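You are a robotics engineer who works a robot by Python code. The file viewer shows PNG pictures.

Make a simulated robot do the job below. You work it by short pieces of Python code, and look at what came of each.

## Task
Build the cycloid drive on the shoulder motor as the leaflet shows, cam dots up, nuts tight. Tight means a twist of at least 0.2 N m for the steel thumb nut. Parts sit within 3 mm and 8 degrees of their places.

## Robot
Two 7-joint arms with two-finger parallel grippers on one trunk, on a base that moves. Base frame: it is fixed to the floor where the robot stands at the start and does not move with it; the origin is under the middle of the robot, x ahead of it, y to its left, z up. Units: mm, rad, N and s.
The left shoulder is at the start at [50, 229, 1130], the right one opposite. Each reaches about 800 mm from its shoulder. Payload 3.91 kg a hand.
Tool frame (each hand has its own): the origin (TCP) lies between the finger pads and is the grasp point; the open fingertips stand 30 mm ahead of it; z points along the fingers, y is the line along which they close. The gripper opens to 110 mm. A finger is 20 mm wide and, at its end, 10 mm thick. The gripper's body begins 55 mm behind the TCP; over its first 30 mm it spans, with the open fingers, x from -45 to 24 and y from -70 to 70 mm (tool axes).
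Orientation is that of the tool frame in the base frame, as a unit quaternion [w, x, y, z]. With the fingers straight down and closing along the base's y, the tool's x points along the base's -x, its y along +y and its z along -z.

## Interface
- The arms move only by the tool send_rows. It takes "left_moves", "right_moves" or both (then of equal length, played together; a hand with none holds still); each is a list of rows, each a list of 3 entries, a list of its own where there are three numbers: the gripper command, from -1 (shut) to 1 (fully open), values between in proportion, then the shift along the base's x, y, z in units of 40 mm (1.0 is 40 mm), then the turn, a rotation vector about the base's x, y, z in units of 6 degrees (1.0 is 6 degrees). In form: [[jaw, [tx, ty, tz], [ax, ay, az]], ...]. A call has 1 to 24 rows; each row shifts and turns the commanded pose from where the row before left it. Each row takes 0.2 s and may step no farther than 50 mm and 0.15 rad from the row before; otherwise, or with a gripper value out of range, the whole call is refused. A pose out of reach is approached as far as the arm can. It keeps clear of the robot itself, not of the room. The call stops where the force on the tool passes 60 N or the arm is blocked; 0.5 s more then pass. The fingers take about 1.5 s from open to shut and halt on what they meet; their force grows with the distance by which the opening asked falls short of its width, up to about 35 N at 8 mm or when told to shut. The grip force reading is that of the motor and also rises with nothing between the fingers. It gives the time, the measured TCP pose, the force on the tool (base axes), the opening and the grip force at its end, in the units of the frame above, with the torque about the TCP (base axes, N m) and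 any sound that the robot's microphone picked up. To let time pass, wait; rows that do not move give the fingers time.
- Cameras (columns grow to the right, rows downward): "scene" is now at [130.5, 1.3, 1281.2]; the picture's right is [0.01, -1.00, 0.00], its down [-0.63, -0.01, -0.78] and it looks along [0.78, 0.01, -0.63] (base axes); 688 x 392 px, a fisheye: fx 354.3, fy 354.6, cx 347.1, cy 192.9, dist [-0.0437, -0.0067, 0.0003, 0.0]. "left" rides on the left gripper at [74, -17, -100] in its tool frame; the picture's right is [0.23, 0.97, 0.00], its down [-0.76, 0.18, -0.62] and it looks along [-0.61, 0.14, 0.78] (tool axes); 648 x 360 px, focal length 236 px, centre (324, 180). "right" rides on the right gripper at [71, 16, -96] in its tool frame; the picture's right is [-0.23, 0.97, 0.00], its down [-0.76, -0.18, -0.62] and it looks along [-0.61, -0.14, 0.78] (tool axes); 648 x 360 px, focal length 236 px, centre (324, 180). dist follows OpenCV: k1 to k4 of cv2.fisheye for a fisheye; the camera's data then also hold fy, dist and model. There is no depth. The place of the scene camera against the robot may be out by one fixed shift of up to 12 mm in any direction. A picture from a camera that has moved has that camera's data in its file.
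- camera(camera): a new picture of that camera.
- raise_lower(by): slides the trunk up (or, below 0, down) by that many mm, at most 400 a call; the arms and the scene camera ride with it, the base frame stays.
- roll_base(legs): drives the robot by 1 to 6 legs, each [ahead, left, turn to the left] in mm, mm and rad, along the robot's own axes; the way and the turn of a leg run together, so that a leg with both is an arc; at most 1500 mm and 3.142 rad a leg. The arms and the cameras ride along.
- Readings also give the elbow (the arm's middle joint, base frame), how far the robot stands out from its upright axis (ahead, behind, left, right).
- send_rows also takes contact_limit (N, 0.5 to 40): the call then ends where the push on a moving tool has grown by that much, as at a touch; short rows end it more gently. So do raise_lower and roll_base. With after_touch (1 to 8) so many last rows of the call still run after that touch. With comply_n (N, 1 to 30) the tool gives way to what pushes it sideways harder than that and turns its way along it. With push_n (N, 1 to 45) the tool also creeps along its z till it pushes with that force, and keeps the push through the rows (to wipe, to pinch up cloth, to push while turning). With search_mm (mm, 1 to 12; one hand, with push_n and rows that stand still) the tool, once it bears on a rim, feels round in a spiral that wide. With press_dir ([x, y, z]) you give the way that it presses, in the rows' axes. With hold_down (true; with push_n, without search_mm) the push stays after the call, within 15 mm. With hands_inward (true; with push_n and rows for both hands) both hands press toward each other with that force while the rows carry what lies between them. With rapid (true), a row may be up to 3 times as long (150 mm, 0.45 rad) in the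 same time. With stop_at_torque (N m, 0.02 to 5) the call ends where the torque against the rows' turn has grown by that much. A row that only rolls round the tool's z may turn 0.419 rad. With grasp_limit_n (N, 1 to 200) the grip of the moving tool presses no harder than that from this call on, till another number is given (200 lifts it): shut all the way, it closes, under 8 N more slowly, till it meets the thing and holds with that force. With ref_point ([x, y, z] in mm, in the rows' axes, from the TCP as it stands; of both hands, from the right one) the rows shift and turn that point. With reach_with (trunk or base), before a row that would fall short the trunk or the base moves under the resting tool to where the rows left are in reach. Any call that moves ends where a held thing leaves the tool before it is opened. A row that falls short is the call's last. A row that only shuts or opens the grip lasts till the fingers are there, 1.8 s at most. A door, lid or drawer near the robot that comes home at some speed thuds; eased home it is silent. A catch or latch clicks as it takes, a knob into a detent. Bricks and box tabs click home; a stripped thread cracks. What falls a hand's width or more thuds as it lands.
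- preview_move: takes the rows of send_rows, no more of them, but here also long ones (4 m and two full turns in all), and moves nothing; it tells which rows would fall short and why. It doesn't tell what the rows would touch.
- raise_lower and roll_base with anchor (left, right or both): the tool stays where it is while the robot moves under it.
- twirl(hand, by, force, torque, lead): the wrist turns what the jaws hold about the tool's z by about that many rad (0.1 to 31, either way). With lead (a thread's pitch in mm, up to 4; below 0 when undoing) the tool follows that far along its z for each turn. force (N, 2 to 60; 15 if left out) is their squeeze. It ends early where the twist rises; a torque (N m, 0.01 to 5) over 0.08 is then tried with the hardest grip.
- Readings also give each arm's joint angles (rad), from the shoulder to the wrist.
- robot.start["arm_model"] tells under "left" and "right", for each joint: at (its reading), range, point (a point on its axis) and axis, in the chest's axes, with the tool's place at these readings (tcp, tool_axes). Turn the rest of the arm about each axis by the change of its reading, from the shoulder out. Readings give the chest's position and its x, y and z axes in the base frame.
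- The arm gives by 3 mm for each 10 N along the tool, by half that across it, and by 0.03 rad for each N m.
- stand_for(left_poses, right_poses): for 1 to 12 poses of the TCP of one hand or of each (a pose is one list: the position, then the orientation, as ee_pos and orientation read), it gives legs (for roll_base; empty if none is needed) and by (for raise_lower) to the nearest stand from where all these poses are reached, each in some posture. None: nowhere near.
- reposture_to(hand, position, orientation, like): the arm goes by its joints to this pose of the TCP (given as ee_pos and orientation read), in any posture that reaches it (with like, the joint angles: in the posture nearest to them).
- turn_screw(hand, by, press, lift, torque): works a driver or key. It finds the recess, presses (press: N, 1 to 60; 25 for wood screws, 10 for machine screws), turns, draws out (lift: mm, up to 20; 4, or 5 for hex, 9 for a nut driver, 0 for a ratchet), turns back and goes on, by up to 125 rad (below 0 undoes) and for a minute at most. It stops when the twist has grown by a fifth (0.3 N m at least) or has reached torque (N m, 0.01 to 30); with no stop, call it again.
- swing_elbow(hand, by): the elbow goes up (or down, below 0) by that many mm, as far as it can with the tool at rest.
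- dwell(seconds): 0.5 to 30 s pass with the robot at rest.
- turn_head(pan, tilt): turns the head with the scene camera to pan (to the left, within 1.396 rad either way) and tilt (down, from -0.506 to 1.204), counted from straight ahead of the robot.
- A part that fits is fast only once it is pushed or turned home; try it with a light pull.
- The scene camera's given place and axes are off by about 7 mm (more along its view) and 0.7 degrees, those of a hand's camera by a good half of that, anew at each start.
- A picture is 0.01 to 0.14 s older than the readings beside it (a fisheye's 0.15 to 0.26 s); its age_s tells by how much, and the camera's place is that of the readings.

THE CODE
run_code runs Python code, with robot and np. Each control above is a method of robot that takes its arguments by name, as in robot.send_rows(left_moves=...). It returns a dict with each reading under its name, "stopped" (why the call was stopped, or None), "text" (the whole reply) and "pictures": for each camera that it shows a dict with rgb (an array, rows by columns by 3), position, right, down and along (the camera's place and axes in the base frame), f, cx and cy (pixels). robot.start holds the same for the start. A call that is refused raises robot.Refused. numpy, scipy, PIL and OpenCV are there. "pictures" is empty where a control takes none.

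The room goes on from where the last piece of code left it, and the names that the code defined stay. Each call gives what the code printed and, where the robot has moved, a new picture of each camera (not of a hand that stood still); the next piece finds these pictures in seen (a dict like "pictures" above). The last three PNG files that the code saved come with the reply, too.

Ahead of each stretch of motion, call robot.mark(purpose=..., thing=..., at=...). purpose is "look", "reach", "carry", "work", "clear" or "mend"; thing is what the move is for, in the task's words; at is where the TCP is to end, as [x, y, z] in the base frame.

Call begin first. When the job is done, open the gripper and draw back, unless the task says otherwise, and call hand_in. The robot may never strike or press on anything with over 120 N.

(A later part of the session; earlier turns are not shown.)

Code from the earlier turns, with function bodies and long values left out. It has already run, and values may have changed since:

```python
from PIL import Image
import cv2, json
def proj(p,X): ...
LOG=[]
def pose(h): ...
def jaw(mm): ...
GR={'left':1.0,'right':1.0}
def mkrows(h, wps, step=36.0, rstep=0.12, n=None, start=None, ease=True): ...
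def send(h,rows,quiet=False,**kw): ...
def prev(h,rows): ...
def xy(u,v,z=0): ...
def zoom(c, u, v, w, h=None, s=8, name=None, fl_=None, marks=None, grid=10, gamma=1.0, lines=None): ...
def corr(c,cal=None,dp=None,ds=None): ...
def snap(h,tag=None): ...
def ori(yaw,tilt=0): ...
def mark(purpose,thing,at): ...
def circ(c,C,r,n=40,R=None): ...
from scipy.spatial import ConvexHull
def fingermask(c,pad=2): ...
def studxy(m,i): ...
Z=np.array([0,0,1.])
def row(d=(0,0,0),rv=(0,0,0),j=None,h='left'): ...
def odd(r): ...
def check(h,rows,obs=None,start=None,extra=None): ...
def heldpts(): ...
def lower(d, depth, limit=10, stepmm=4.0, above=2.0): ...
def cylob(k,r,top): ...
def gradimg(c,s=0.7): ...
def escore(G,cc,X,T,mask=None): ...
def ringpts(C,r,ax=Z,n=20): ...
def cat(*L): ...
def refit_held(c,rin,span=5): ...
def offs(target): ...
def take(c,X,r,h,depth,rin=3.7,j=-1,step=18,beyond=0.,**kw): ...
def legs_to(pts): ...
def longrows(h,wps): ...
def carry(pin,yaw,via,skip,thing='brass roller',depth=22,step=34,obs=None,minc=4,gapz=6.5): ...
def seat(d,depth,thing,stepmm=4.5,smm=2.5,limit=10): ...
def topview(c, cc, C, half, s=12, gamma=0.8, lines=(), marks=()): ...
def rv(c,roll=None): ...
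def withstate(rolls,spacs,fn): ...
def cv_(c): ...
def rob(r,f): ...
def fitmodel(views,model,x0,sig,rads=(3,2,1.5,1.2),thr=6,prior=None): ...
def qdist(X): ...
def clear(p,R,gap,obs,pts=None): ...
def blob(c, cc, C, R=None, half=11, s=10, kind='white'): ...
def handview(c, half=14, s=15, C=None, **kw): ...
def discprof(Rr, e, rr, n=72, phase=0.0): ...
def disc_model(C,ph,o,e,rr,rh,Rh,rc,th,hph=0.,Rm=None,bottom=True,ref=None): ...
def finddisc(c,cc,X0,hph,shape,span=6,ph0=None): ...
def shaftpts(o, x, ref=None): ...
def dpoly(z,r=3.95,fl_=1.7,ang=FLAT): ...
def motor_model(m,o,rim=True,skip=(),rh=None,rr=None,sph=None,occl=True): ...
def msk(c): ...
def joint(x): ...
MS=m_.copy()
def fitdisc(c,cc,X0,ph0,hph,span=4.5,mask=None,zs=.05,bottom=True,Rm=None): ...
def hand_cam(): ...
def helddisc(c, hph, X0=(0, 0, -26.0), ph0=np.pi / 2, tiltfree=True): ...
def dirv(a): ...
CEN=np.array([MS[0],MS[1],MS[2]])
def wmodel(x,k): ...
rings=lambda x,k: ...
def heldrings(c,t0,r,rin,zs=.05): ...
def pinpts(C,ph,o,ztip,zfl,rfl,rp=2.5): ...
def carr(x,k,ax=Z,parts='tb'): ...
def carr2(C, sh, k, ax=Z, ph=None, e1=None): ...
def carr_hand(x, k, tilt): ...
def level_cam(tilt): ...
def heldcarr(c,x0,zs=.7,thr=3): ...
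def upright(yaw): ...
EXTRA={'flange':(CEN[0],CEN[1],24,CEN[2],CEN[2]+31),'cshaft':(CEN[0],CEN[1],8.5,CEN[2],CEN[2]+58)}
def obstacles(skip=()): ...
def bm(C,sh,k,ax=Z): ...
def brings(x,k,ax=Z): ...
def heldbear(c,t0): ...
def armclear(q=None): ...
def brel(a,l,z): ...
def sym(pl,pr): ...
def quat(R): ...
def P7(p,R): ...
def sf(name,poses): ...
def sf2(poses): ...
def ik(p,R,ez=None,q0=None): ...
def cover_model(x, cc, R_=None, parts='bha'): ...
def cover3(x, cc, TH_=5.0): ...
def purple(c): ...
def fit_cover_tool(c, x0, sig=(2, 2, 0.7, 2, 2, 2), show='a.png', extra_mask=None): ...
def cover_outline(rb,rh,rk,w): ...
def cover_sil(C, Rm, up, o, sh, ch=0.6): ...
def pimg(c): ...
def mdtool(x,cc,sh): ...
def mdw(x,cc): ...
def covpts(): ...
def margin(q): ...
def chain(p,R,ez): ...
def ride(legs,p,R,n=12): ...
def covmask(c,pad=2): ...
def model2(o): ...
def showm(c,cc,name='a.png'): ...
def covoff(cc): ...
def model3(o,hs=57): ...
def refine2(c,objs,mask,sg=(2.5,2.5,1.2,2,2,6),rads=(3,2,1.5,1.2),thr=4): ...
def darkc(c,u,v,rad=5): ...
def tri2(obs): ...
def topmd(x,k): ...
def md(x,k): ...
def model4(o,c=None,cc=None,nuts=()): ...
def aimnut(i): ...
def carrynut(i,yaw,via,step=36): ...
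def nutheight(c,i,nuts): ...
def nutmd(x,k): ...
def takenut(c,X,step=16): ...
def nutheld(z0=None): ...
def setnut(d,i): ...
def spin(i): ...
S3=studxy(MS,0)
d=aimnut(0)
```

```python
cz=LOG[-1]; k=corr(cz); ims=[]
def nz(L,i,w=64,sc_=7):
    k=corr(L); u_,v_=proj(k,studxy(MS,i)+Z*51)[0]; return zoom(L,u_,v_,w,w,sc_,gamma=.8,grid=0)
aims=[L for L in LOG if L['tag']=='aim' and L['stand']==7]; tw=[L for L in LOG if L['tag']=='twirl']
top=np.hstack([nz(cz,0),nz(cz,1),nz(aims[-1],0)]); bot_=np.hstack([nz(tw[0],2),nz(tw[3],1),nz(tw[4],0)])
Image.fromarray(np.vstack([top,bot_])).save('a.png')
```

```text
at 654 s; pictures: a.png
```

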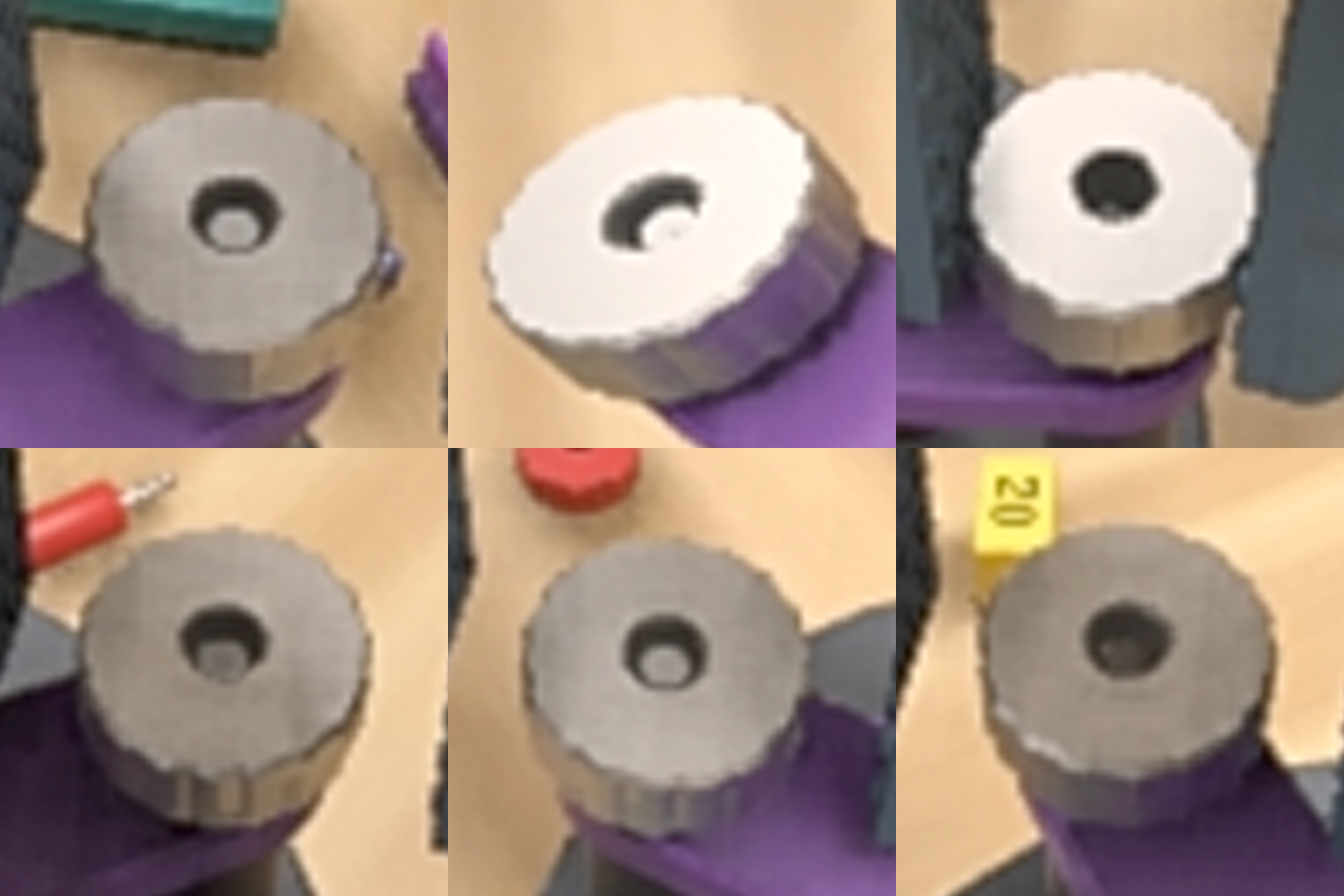

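```python
NUTS=[2,1,0]; EXTRA['nutC']=(S3[0],S3[1],13,CEN[2]+40,CEN[2]+55.2); GR['left']=jaw(39.4)
p,R_=pose('left'); end=p+Z*135+xy(10,0,0)
rows=mkrows('left',[(p+Z*36,None,jaw(44)),(end,ori(35),1.0)],step=30)+[row(j=1.0)]
pv=prev('left',rows); ok=check('left',rows); print(pv); assert ok>4 and 'every row' in pv
mark('clear','steel thumb nut',end); r=send('left',rows); print(odd(r))
cf=snap('left','final'); k=corr(cf); u_,v_=proj(k,CEN+Z*35)[0]
Image.fromarray(zoom(cf,u_,v_,170,150,6,gamma=.8,grid=0)).save('a.png')
sf_=snap('scene'); Image.fromarray(sf_['rgb']).resize((1376,784),Image.LANCZOS).save('b.png')
```

```text
rows 7 min clearance (8.2, 'nutC') at row 0.0 wrist dist 256 296
every row is in reach
t=656.6 pos=[ 794.5  -66.4 1097.2] ypr=[34.91 -0.22 -0.07] gap=110.2 grip=0.1 F=[-0.1, 0.7, 0.3] T=[-0.01, -0.01, 0.02] elbow=[693.9, 219.5, 1296.7] j7=-1.23 ['stops so far: 3']
['stops so far: 3']
at 657 s; pictures: scene, left, a.png, b.png
```

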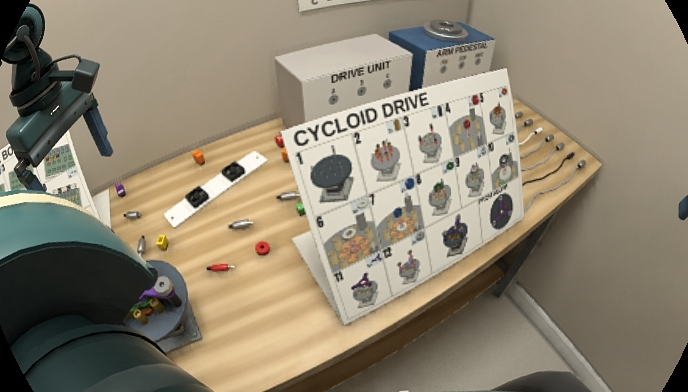

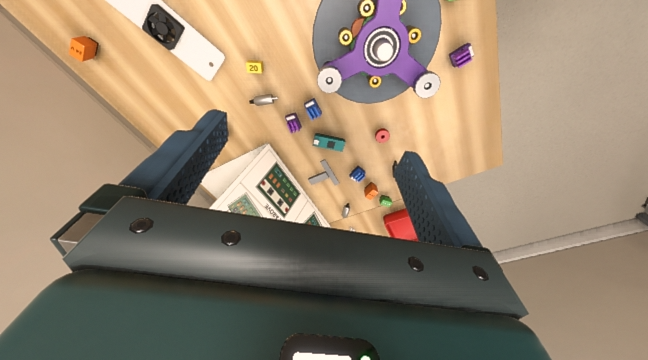

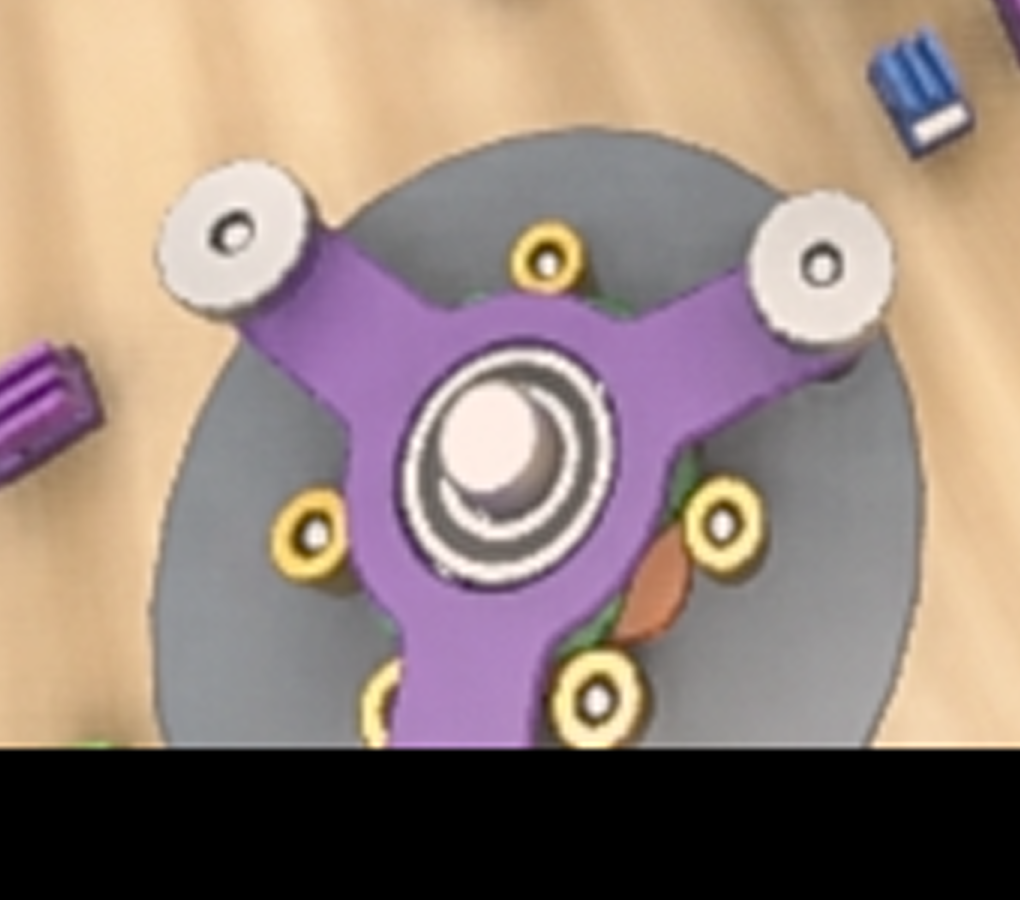

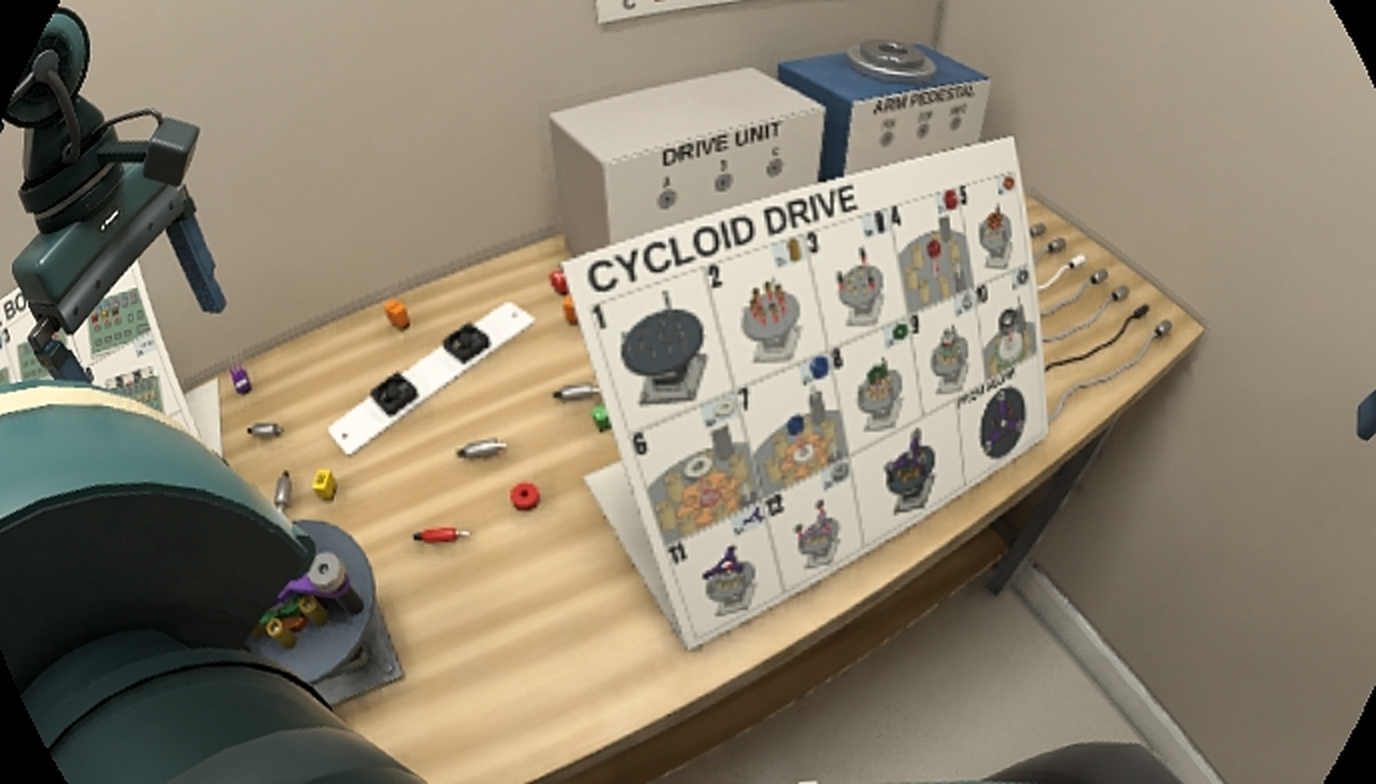

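```python
V=[]
for L in LOG:
    if L['hand']=='left' and L['stand']==7 and L['tag'] in('aim','twirl','final'): V.append(L)
def refd(L):
    k=corr(L); m=fingermask(L,2)
    for j in range(3):
        q=np.r_[circ(k,studxy(MS,j)+Z*40,15),circ(k,studxy(MS,j)+Z*72,15)]; cv2.fillConvexPoly(m,np.round(np.clip(q,-2000,3000)[ConvexHull(q).vertices]).astype(np.int32),1)
    return refine2(L,lambda o:model4(o,nuts=[0,1,2]),m,(2.5,2.5,1.2,1.5,1.5,5),rads=(4,3,2,1.5,1.2))
K=[refd(L) for L in V]
for i,sel in((2,[0,1,2]),(1,[0,1,3,4]),(0,[3,4])):
    S=studxy(MS,i); x,sd,q=fitmodel([(V[j],K[j],fingermask(V[j],1)) for j in sel],topmd,[S[0],S[1],S[2]+55,12,3.65],[.3,.3,4,.2,.2],rads=(4,3,2,1.5)); print('stud',i,'nut top',round(x[2]-S[2],2),(x[:2]-S[:2]).round(2),q)
def tablemap(L,s_=0.9):
    k=corr(L); vv,uu=np.meshgrid(np.arange(620,-760,-1/s_),np.arange(1160,540,-1/s_)); X=xy(0,0,808)+uu.reshape(-1,1)*(xy(1,0,0)-xy(0,0,0))+vv.reshape(-1,1)*(xy(0,1,0)-xy(0,0,0))
    q=proj(k,X).astype(np.float32).reshape(*uu.shape,2); return cv2.remap(L['rgb'],q[...,0],q[...,1],cv2.INTER_CUBIC)
Image.fromarray(np.vstack([tablemap(LOG[11]),tablemap(LOG[121])])).save('a.png'); print(LOG[121]['hand'],LOG[121]['stand'])
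```

```text
pose shift [0.63 0.54 0.11 1.26 0.58 2.8 ] n 86 med 0.22140855459865671
pose shift [ 0.92  1.12 -1.21  1.7   0.53  2.81] n 85 med 0.33768749460239866
pose shift [ 0.09  1.3  -0.53 -3.33  0.13 -0.56] n 65 med 0.34332883649791146
pose shift [ 0.24  1.65  0.1  -0.3  -1.2   2.4 ] n 86 med 0.301308145194956
pose shift [ 0.52  2.1   0.09 -0.26 -0.94  0.54] n 86 med 0.22802350640512403
stud 2 nut top 54.71 [-0.13  0.31] (119, 0.22)
stud 1 nut top 54.79 [-0.16 -0.19] (148, 0.22)
stud 0 nut top 54.91 [-0.43  0.2 ] (80, 0.18)
scene 6
at 657 s; pictures: a.png
```

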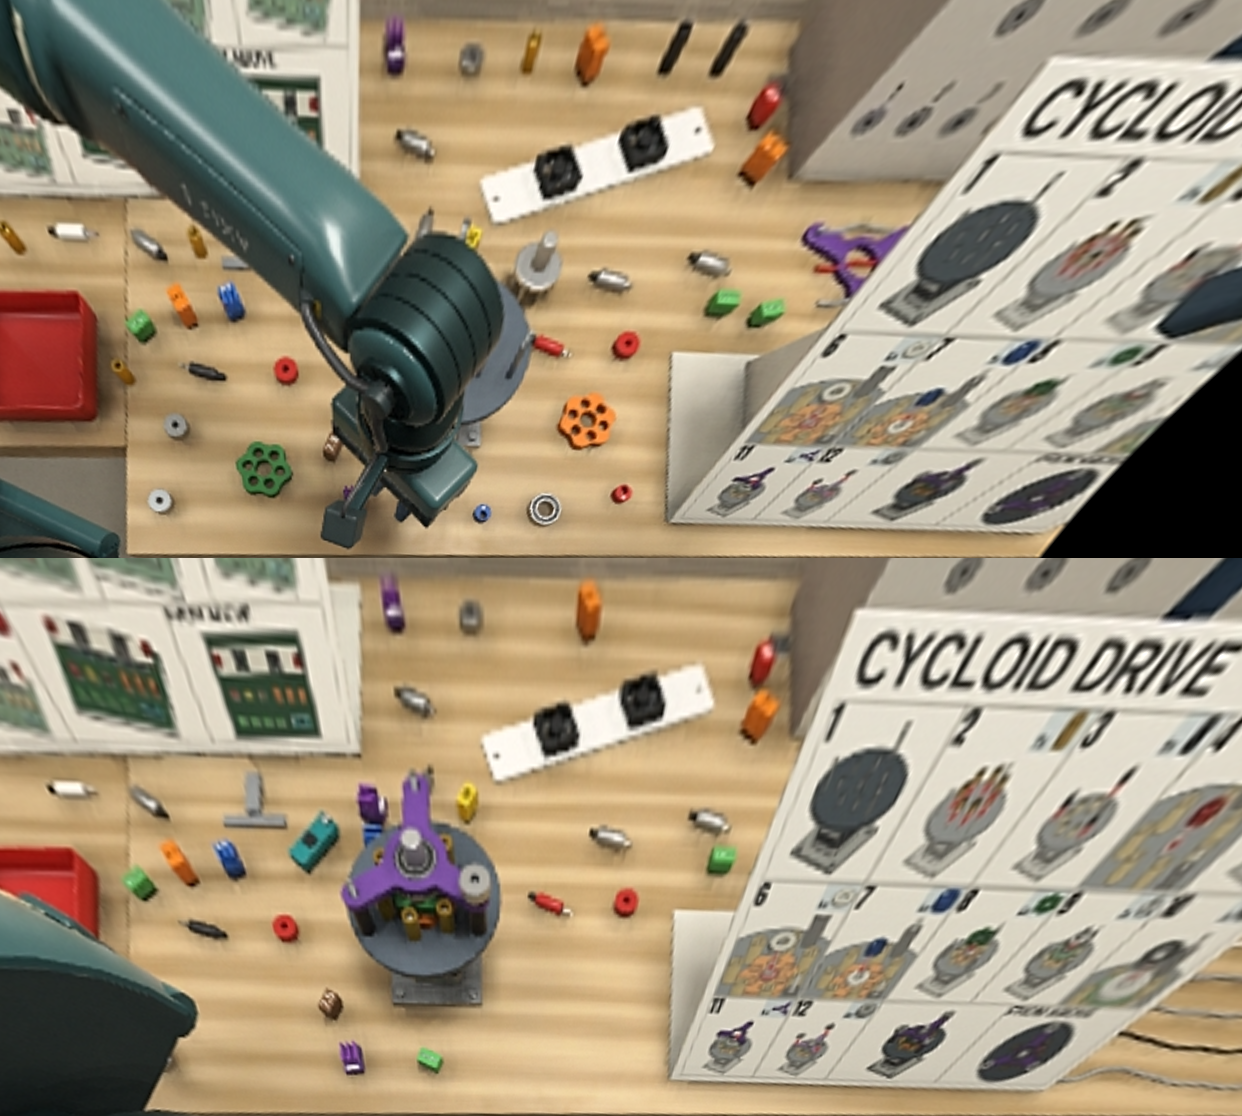

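Request:
hand_in()

```text
Handed in.
```

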